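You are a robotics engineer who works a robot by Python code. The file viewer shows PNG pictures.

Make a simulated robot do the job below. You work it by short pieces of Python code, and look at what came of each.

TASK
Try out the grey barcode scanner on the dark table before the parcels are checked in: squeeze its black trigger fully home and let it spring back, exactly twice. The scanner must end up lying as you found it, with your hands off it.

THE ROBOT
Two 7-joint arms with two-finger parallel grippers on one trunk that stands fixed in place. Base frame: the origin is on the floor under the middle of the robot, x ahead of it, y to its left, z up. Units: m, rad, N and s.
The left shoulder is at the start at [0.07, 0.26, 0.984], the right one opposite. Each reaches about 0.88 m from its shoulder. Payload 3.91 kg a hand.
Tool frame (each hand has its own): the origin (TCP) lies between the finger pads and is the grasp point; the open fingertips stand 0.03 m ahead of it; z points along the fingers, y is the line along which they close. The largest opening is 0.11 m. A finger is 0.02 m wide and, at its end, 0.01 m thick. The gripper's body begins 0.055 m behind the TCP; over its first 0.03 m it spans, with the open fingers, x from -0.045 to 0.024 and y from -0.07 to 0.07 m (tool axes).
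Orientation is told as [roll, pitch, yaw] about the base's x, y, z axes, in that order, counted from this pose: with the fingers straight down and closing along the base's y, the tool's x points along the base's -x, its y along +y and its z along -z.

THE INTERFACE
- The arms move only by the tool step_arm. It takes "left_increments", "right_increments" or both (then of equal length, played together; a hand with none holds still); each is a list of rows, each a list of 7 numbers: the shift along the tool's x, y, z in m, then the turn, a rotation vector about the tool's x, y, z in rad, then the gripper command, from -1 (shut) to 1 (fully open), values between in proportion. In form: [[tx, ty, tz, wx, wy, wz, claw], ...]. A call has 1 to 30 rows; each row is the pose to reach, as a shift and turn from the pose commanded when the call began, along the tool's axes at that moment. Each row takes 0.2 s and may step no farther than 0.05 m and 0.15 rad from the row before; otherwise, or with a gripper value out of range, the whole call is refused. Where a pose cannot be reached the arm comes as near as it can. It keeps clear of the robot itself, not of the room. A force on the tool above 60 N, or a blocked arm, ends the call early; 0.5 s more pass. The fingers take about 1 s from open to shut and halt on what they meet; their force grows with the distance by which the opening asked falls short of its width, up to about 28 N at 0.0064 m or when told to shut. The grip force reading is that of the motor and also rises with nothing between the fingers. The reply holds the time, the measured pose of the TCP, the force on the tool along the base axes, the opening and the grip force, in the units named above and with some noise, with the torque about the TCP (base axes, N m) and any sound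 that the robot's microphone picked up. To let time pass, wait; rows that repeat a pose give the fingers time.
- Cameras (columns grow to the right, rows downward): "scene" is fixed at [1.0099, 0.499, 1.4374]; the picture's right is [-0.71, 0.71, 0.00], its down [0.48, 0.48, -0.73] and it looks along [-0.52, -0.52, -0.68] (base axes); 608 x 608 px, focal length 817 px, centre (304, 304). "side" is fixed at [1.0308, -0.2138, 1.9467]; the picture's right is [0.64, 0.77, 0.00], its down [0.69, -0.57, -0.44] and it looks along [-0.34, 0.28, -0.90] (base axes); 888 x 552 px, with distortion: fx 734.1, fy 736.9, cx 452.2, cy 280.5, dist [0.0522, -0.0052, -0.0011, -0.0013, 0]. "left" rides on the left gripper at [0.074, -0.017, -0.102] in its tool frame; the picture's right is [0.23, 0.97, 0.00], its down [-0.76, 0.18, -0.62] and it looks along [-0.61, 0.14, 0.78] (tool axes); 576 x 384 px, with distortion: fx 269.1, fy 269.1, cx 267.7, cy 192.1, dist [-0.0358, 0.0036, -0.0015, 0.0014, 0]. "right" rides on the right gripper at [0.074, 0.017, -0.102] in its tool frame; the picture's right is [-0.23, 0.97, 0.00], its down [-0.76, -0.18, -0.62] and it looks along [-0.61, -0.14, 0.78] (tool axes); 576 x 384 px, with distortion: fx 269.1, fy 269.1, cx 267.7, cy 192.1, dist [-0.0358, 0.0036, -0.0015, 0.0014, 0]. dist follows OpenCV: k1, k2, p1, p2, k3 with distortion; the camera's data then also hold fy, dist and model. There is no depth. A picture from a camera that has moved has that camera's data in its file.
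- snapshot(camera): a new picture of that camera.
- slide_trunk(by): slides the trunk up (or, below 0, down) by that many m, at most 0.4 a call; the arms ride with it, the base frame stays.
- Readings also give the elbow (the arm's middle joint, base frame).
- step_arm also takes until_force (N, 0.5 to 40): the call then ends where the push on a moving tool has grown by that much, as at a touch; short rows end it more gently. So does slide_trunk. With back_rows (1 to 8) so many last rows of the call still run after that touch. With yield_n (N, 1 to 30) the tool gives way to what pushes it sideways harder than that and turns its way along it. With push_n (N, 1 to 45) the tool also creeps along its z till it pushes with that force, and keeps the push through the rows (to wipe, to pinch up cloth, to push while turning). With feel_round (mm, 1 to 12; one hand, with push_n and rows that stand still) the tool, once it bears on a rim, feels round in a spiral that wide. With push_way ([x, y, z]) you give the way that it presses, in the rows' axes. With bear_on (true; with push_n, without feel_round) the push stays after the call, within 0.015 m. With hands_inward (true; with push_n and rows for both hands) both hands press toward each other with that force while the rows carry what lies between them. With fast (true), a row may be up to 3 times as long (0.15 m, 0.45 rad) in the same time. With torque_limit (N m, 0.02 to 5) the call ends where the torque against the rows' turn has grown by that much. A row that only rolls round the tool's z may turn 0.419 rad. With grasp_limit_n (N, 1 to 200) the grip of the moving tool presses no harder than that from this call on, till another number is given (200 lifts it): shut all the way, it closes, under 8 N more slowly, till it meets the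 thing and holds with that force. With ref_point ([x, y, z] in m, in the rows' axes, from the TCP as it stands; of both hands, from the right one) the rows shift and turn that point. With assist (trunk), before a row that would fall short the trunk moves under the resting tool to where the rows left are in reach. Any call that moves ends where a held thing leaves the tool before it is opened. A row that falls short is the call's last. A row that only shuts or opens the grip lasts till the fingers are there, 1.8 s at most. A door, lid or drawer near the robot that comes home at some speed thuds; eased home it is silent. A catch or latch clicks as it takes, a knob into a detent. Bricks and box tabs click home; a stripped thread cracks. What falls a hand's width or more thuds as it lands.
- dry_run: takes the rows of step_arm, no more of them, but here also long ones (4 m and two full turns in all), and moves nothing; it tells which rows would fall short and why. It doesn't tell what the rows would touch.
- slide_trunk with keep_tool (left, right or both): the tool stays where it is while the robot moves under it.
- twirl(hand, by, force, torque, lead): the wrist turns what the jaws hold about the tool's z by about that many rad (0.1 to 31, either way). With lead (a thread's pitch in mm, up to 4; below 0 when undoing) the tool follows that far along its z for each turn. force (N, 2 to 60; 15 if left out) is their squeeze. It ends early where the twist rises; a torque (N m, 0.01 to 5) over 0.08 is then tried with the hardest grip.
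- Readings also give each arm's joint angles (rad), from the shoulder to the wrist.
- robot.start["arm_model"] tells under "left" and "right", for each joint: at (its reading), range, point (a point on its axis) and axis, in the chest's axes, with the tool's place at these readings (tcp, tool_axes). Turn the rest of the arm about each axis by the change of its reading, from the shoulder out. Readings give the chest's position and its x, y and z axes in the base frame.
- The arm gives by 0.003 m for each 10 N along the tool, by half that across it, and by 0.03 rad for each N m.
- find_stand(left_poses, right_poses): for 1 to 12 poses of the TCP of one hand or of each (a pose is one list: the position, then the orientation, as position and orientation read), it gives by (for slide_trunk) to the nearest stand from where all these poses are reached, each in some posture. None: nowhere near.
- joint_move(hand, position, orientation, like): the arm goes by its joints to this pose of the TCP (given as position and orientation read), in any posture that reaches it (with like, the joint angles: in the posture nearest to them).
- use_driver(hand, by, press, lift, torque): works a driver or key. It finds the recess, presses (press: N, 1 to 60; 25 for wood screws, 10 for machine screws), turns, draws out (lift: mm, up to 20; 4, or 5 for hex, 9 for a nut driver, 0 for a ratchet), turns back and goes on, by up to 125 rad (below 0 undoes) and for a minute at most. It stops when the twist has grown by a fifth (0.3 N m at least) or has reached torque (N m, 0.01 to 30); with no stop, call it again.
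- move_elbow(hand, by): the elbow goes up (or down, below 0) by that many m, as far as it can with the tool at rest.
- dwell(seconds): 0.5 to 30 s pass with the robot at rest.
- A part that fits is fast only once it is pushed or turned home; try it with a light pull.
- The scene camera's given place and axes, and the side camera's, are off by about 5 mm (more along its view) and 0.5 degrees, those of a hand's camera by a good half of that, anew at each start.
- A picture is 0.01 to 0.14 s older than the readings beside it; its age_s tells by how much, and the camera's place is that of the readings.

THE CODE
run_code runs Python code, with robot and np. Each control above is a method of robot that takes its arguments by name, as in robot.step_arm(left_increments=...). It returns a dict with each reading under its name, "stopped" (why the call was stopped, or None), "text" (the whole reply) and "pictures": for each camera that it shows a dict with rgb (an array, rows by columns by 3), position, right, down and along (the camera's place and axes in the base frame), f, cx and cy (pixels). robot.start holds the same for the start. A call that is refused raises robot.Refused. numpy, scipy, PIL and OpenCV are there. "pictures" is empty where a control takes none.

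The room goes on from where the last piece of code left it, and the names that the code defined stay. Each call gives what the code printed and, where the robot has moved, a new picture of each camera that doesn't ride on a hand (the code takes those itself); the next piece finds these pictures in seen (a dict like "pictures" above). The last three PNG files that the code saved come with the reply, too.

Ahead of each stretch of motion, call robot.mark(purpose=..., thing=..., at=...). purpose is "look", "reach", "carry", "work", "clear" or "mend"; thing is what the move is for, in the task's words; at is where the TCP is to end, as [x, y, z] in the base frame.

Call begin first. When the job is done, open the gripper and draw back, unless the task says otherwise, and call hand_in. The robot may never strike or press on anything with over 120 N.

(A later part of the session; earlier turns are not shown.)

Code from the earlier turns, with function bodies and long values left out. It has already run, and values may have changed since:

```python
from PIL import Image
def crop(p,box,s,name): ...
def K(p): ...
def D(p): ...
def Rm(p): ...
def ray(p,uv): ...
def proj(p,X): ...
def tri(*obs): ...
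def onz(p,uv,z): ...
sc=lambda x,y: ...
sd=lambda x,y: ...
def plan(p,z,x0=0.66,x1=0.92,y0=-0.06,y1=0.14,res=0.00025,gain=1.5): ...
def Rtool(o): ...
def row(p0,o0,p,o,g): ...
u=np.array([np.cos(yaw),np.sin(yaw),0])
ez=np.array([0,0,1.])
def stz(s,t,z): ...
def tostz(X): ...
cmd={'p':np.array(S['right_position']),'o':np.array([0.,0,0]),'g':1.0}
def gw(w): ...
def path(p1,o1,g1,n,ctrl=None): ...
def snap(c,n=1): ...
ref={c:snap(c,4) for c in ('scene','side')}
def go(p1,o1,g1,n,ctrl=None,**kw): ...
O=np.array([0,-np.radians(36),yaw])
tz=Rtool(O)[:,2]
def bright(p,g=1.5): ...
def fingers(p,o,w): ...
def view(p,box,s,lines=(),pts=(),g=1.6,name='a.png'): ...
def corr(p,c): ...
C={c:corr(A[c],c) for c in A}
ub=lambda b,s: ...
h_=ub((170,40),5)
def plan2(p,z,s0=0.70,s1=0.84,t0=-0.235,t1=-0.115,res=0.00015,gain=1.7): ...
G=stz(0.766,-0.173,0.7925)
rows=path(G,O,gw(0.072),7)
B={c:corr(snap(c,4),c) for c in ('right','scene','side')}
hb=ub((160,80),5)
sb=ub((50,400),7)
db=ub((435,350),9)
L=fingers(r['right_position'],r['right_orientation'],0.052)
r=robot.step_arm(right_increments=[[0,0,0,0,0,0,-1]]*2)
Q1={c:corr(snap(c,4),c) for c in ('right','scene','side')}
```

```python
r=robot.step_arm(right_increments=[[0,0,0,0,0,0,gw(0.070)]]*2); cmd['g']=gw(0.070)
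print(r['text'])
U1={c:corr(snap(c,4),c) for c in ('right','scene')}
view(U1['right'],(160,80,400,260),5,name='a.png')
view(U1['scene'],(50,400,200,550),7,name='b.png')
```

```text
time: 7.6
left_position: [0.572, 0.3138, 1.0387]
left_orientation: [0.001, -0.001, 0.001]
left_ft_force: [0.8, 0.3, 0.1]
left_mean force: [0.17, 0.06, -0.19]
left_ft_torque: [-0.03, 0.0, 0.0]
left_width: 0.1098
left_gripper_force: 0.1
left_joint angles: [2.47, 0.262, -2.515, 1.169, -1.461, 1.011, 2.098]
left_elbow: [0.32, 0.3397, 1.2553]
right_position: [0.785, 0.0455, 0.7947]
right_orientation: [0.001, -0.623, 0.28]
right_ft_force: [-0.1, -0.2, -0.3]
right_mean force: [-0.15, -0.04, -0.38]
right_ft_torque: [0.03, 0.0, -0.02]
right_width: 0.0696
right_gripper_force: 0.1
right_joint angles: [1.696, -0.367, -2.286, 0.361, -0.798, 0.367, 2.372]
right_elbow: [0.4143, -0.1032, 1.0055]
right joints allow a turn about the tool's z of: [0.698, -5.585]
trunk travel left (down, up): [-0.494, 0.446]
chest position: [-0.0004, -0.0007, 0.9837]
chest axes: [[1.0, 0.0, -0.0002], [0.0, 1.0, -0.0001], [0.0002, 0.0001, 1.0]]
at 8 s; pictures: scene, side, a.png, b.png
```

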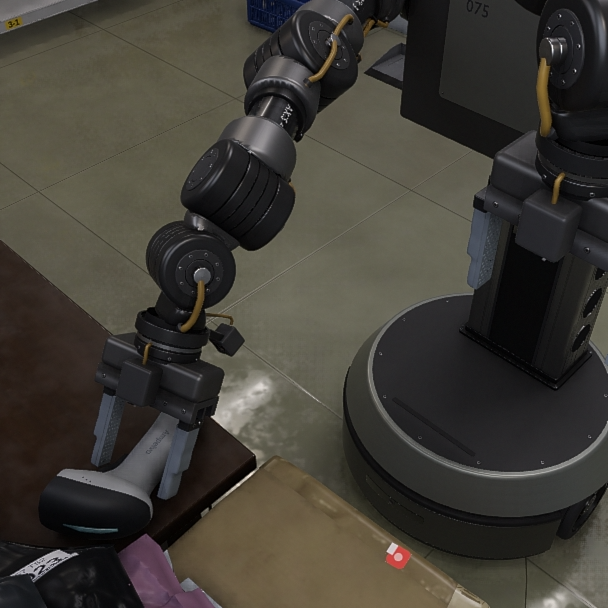

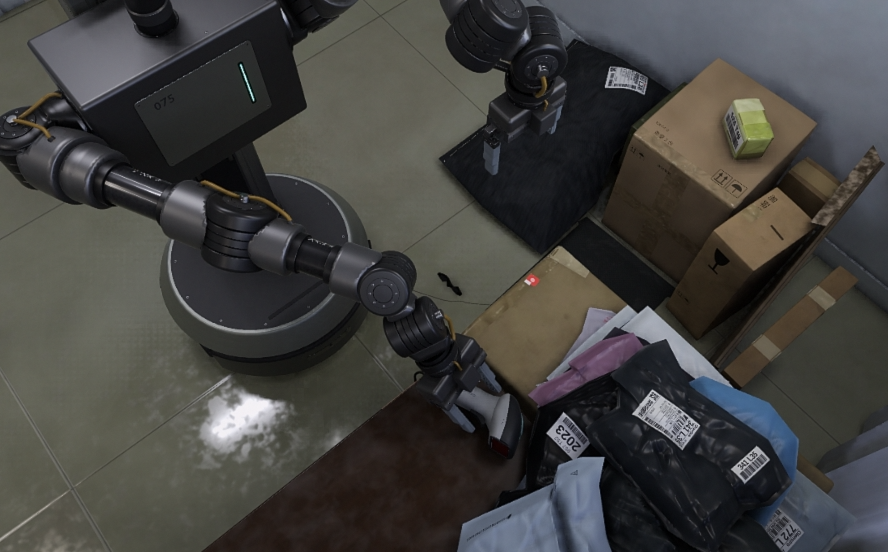

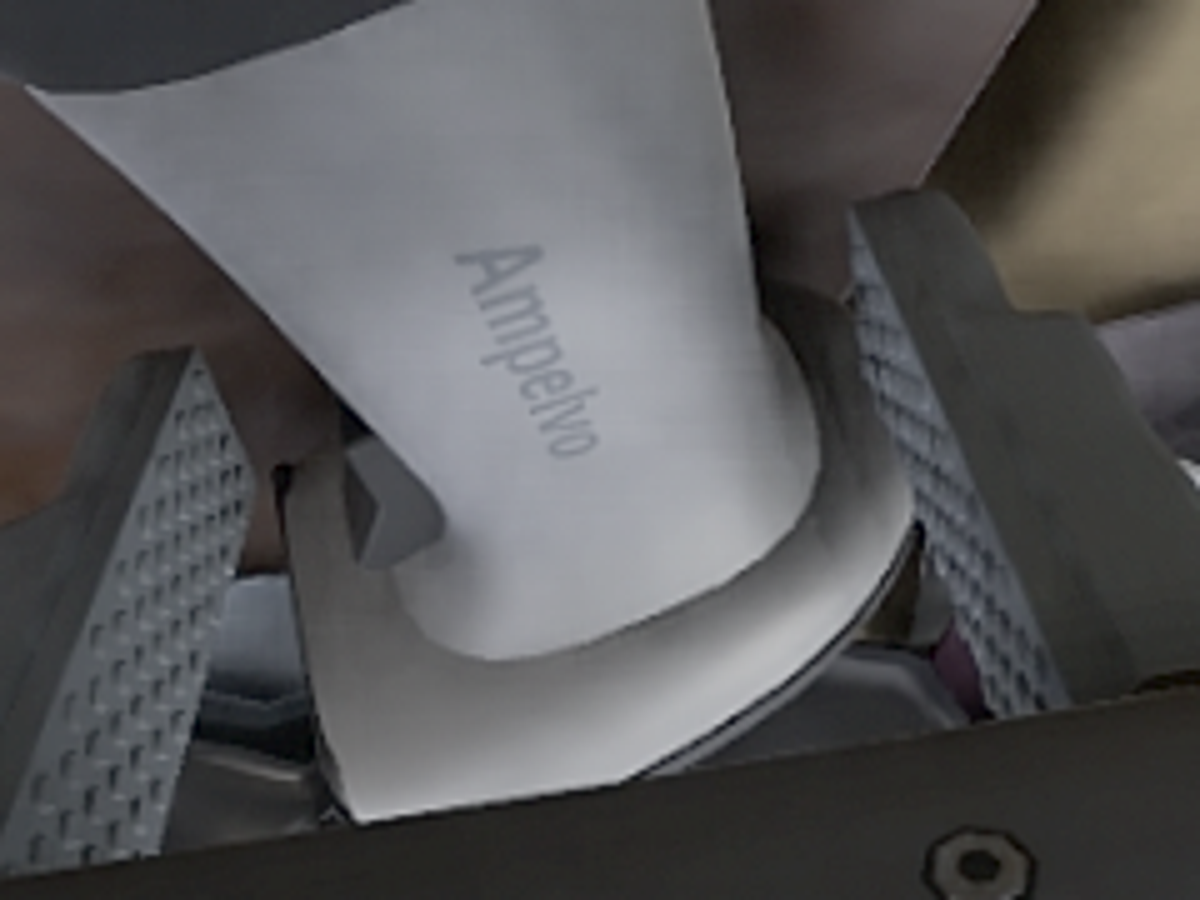

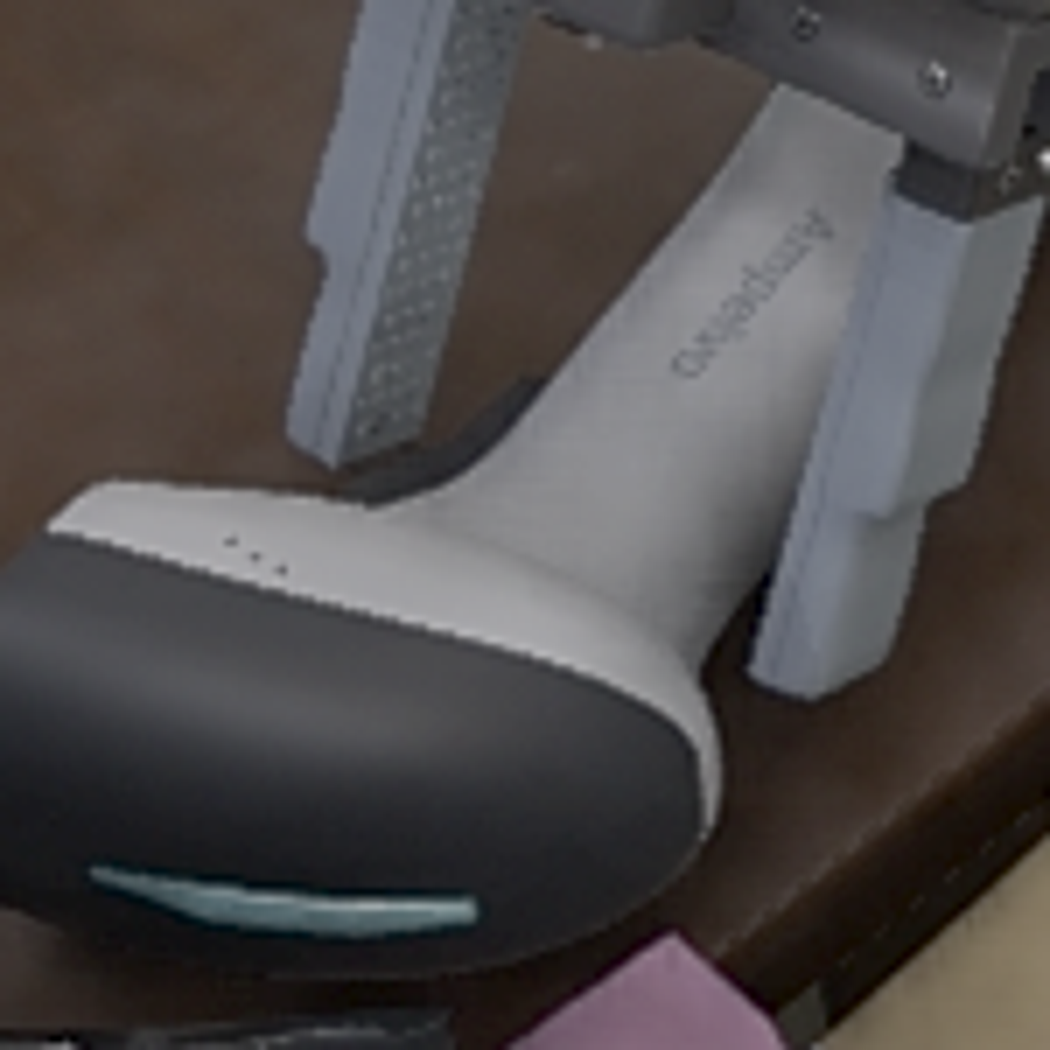

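```python
r=robot.step_arm(right_increments=[[0,0,0,0,0,0,-1]]*2); cmd['g']=-1
print(r['text'])
Q2={c:corr(snap(c,4),c) for c in ('right','scene')}
view(Q2['right'],(160,80,400,260),5,name='a.png')
view(Q2['scene'],(50,400,200,550),7,name='b.png')
```

```text
time: 8.8
left_position: [0.572, 0.3139, 1.0387]
left_orientation: [0.001, -0.001, 0.001]
left_ft_force: [0.4, -0.7, -0.5]
left_mean force: [0.0, -0.24, 0.04]
left_ft_torque: [0.0, 0.03, -0.01]
left_width: 0.1098
left_gripper_force: 0.0
left_joint angles: [2.47, 0.262, -2.515, 1.169, -1.461, 1.011, 2.098]
left_elbow: [0.32, 0.3397, 1.2553]
right_position: [0.7833, 0.0454, 0.7938]
right_orientation: [-0.005, -0.627, 0.285]
right_ft_force: [-1.2, -0.1, 0.8]
right_mean force: [0.12, 0.0, 0.67]
right_ft_torque: [0.02, 0.02, 0.01]
right_width: 0.0469
right_gripper_force: 28.1
right_joint angles: [1.696, -0.365, -2.276, 0.37, -0.803, 0.347, 2.367]
right_elbow: [0.4148, -0.1027, 1.0053]
right joints allow a turn about the tool's z of: [0.698, -5.585]
trunk travel left (down, up): [-0.494, 0.446]
chest position: [-0.0005, -0.0006, 0.9837]
chest axes: [[1.0, 0.0, -0.0001], [0.0, 1.0, -0.0002], [0.0001, 0.0002, 1.0]]
heard: click
at 9 s; pictures: scene, side, a.png, b.png
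```

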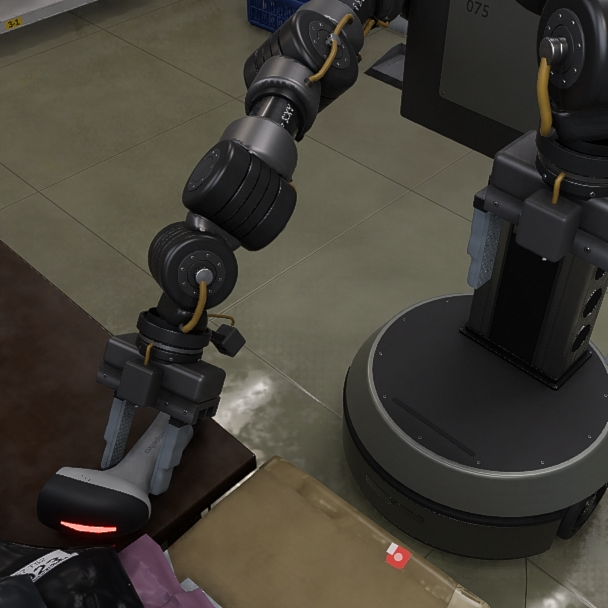

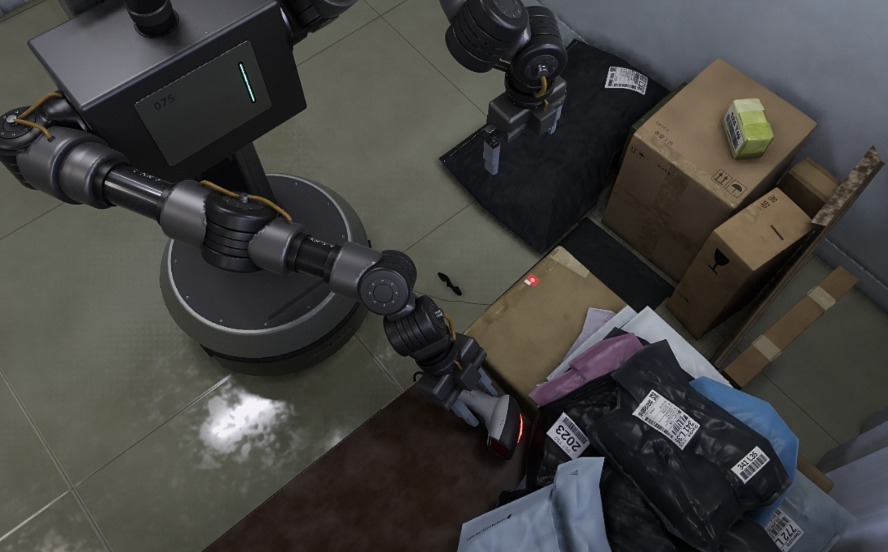

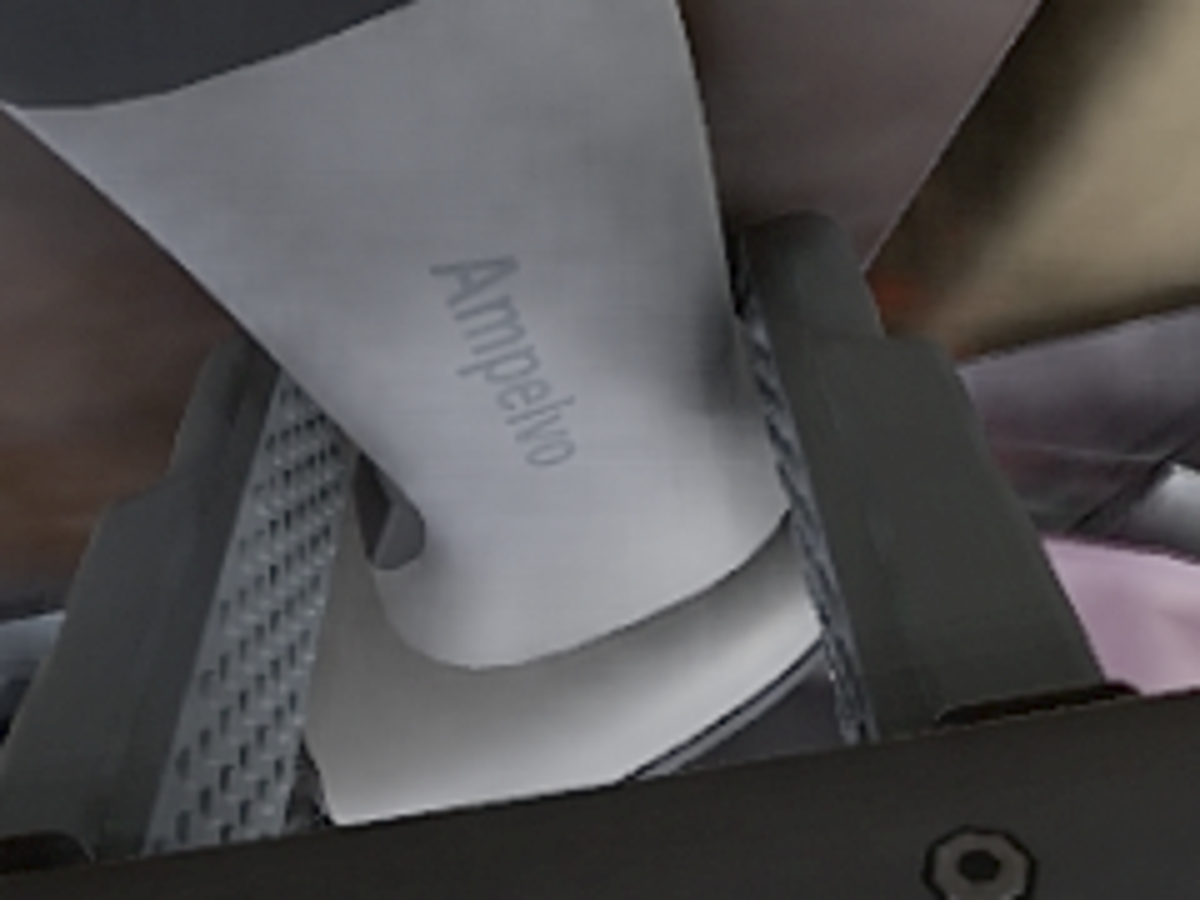

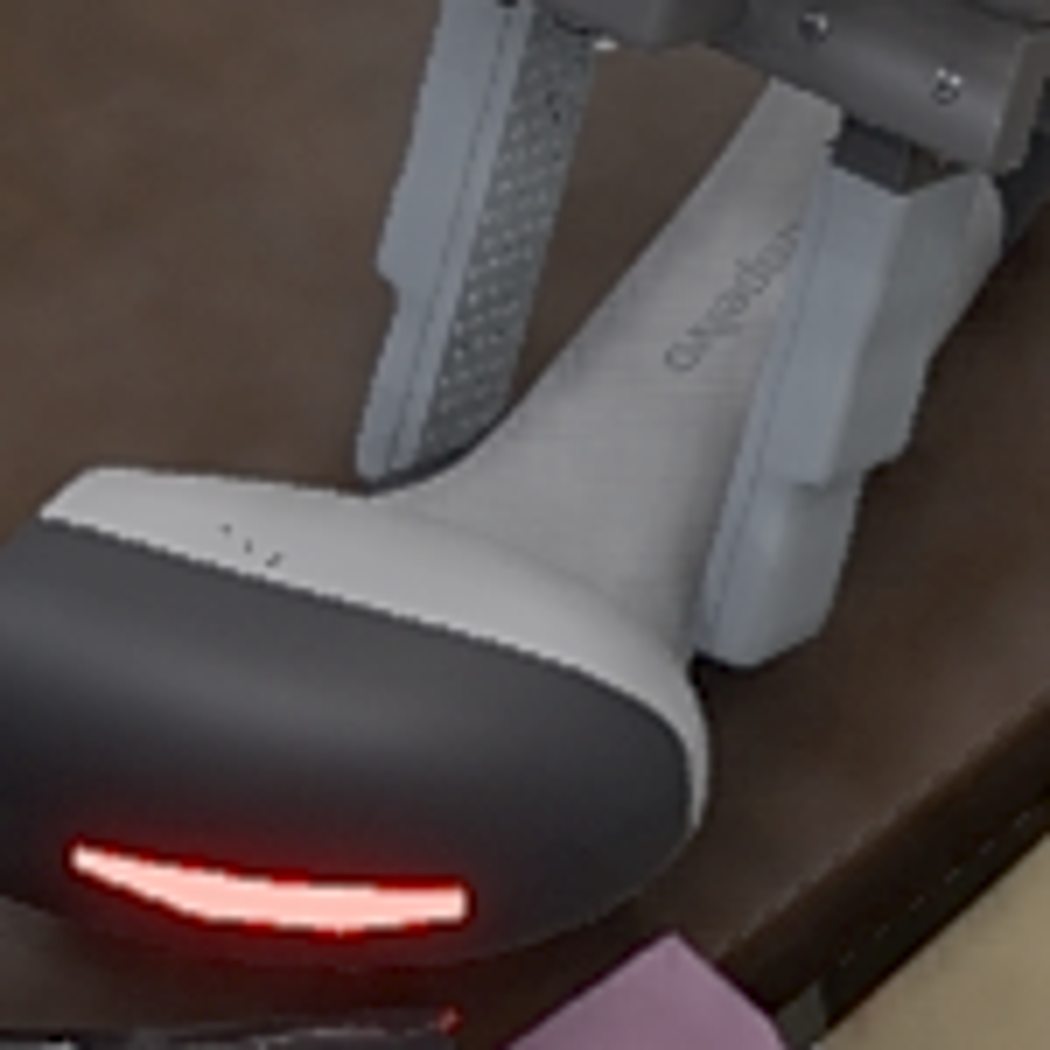

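```python
end=G-0.09*tz+0.06*ez-0.03*u
cmd['g']=gw(0.08)
rows=[[0,0,0,0,0,0,gw(0.08)]]+path(end,O,1.0,8,ctrl=G-0.04*tz+0.04*ez)
print(robot.dry_run(right_increments=rows)['text'])
robot.mark(purpose='clear',thing='barcode scanner',at=[float(v) for v in end])
r=robot.step_arm(right_increments=rows); cmd.update(p=end,g=1.0)
print(r['text'])
E={c:snap(c,4) for c in ('right','scene','side')}
def pair(c,box,s,name):
    ims=[np.array(Image.fromarray(bright(p[c])['rgb']).crop(box).resize(((box[2]-box[0])*s,(box[3]-box[1])*s),Image.BICUBIC)) for p in (ref,E)]
    Image.fromarray(np.hstack(ims)).save(name)
pair('scene',(20,370,240,560),3,'a.png'); pair('side',(400,350,540,475),5,'b.png')
crop(bright(E['right']),(0,0,576,384),2,'c.png')
```

```text
every row is in reach
time: 11.5
left_position: [0.5721, 0.3137, 1.0389]
left_orientation: [0.001, -0.001, 0.001]
left_ft_force: [0.2, 0.6, -0.6]
left_ft_torque: [0.02, 0.02, 0.03]
left_width: 0.1098
left_gripper_force: 0.0
left_joint angles: [2.471, 0.26, -2.515, 1.168, -1.461, 1.011, 2.098]
left_elbow: [0.32, 0.3397, 1.2553]
right_position: [0.7037, 0.0226, 0.9282]
right_orientation: [0.006, -0.631, 0.273]
right_ft_force: [-0.1, -0.7, -0.1]
right_ft_torque: [0.03, -0.02, 0.02]
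right_width: 0.1087
right_gripper_force: 0.0
right_joint angles: [2.059, -0.065, -1.96, 1.117, -1.021, 0.108, 2.576]
right_elbow: [0.407, -0.2088, 1.1489]
right joints allow a turn about the tool's z of: [0.698, -5.934]
trunk travel left (down, up): [-0.494, 0.446]
chest position: [-0.0003, -0.0007, 0.9836]
chest axes: [[1.0, 0.0, -0.0003], [0.0, 1.0, -0.0001], [0.0003, 0.0001, 1.0]]
at 11 s; pictures: scene, side, a.png, b.png, c.png
```

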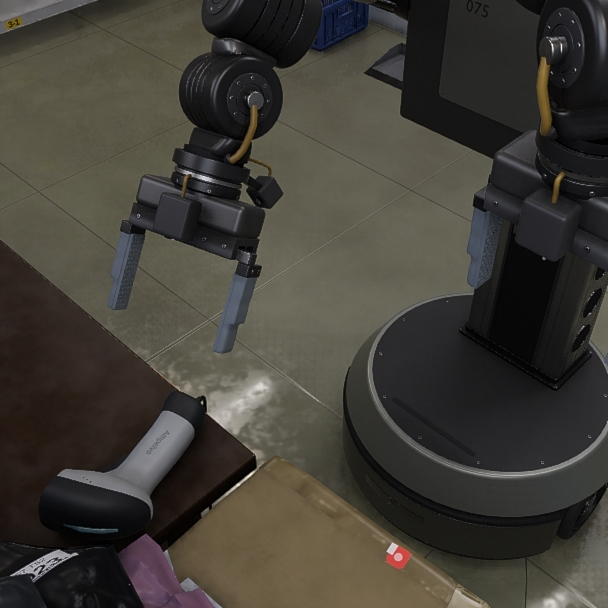

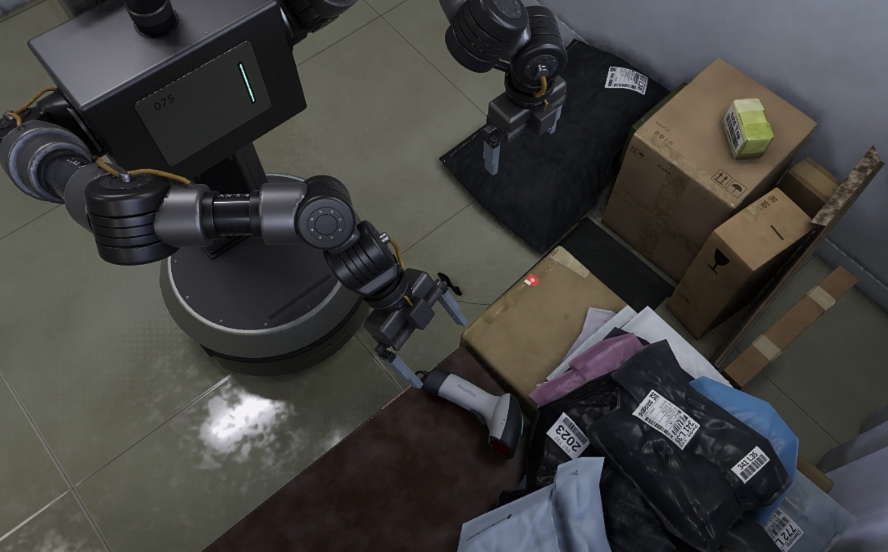

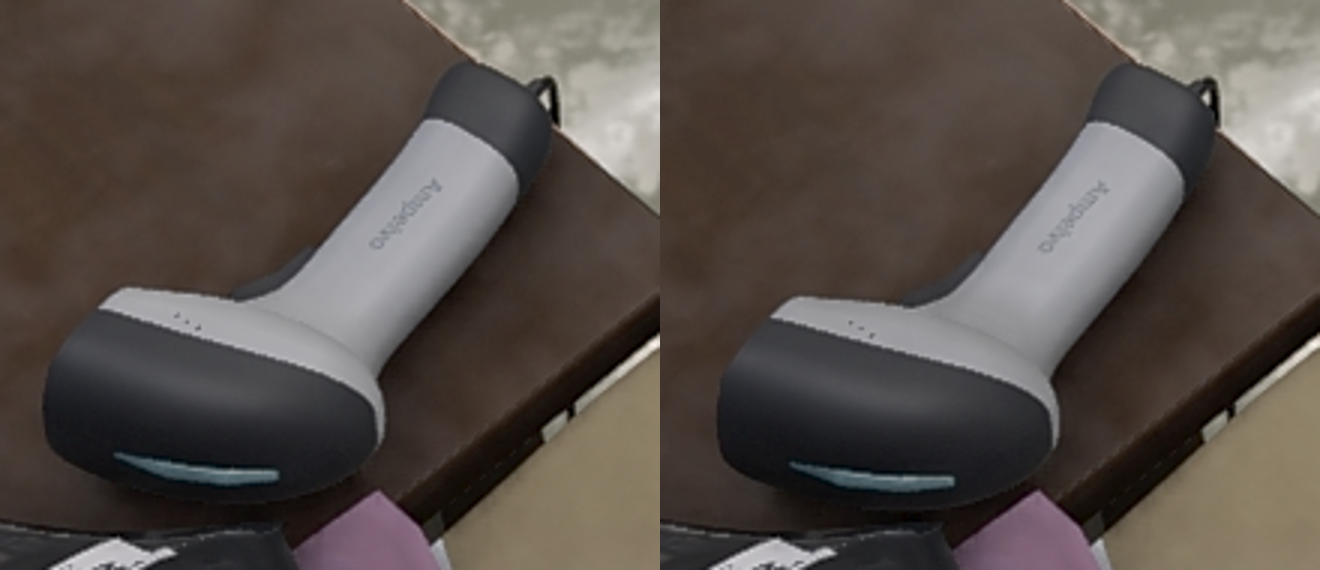

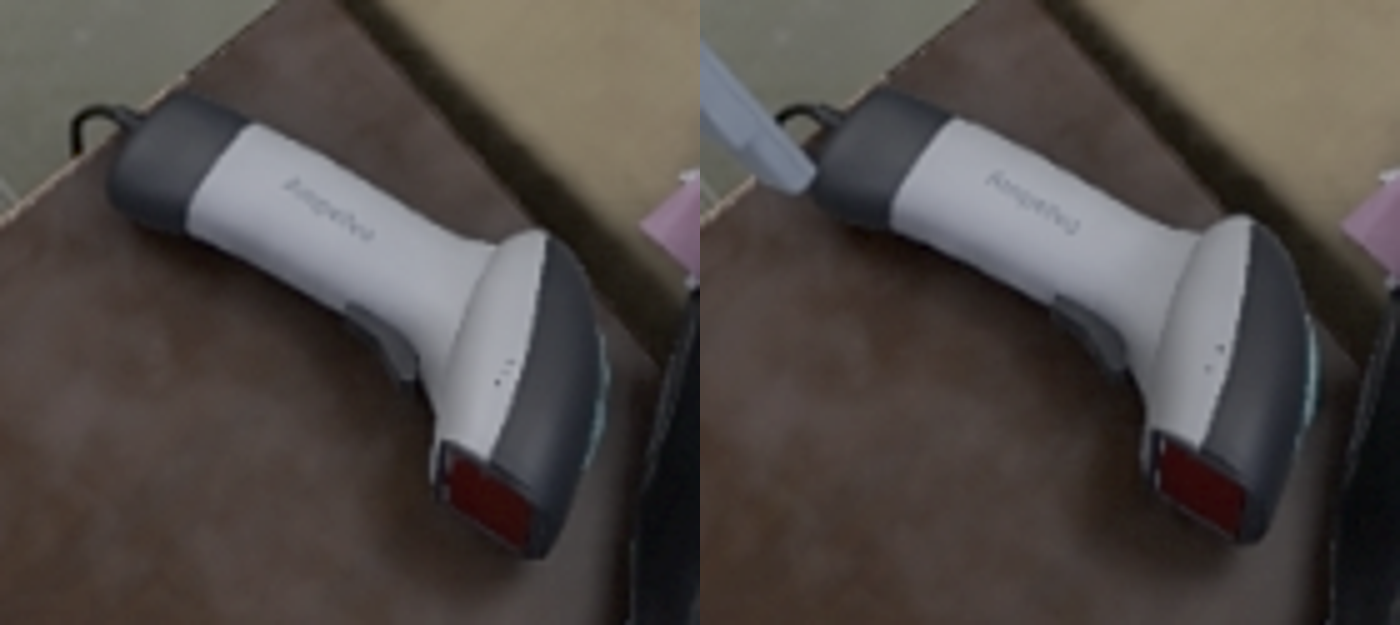

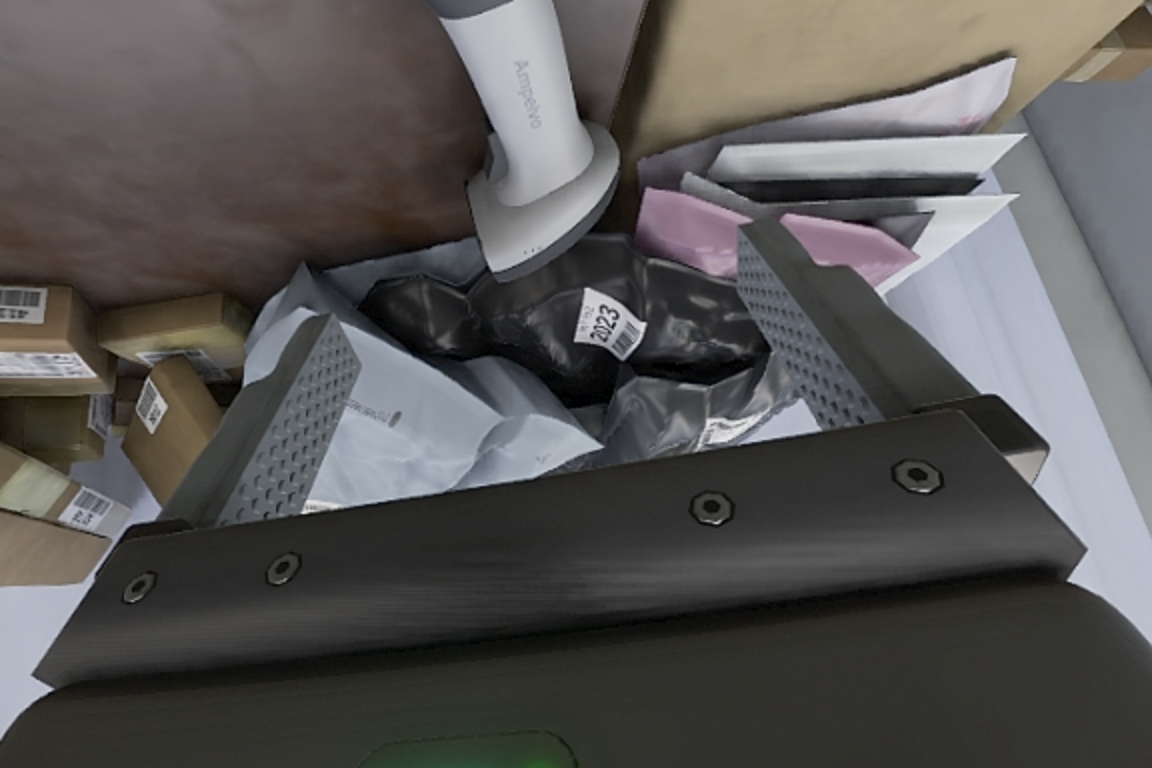

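Request:
hand_in()

```text
Handed in.
```

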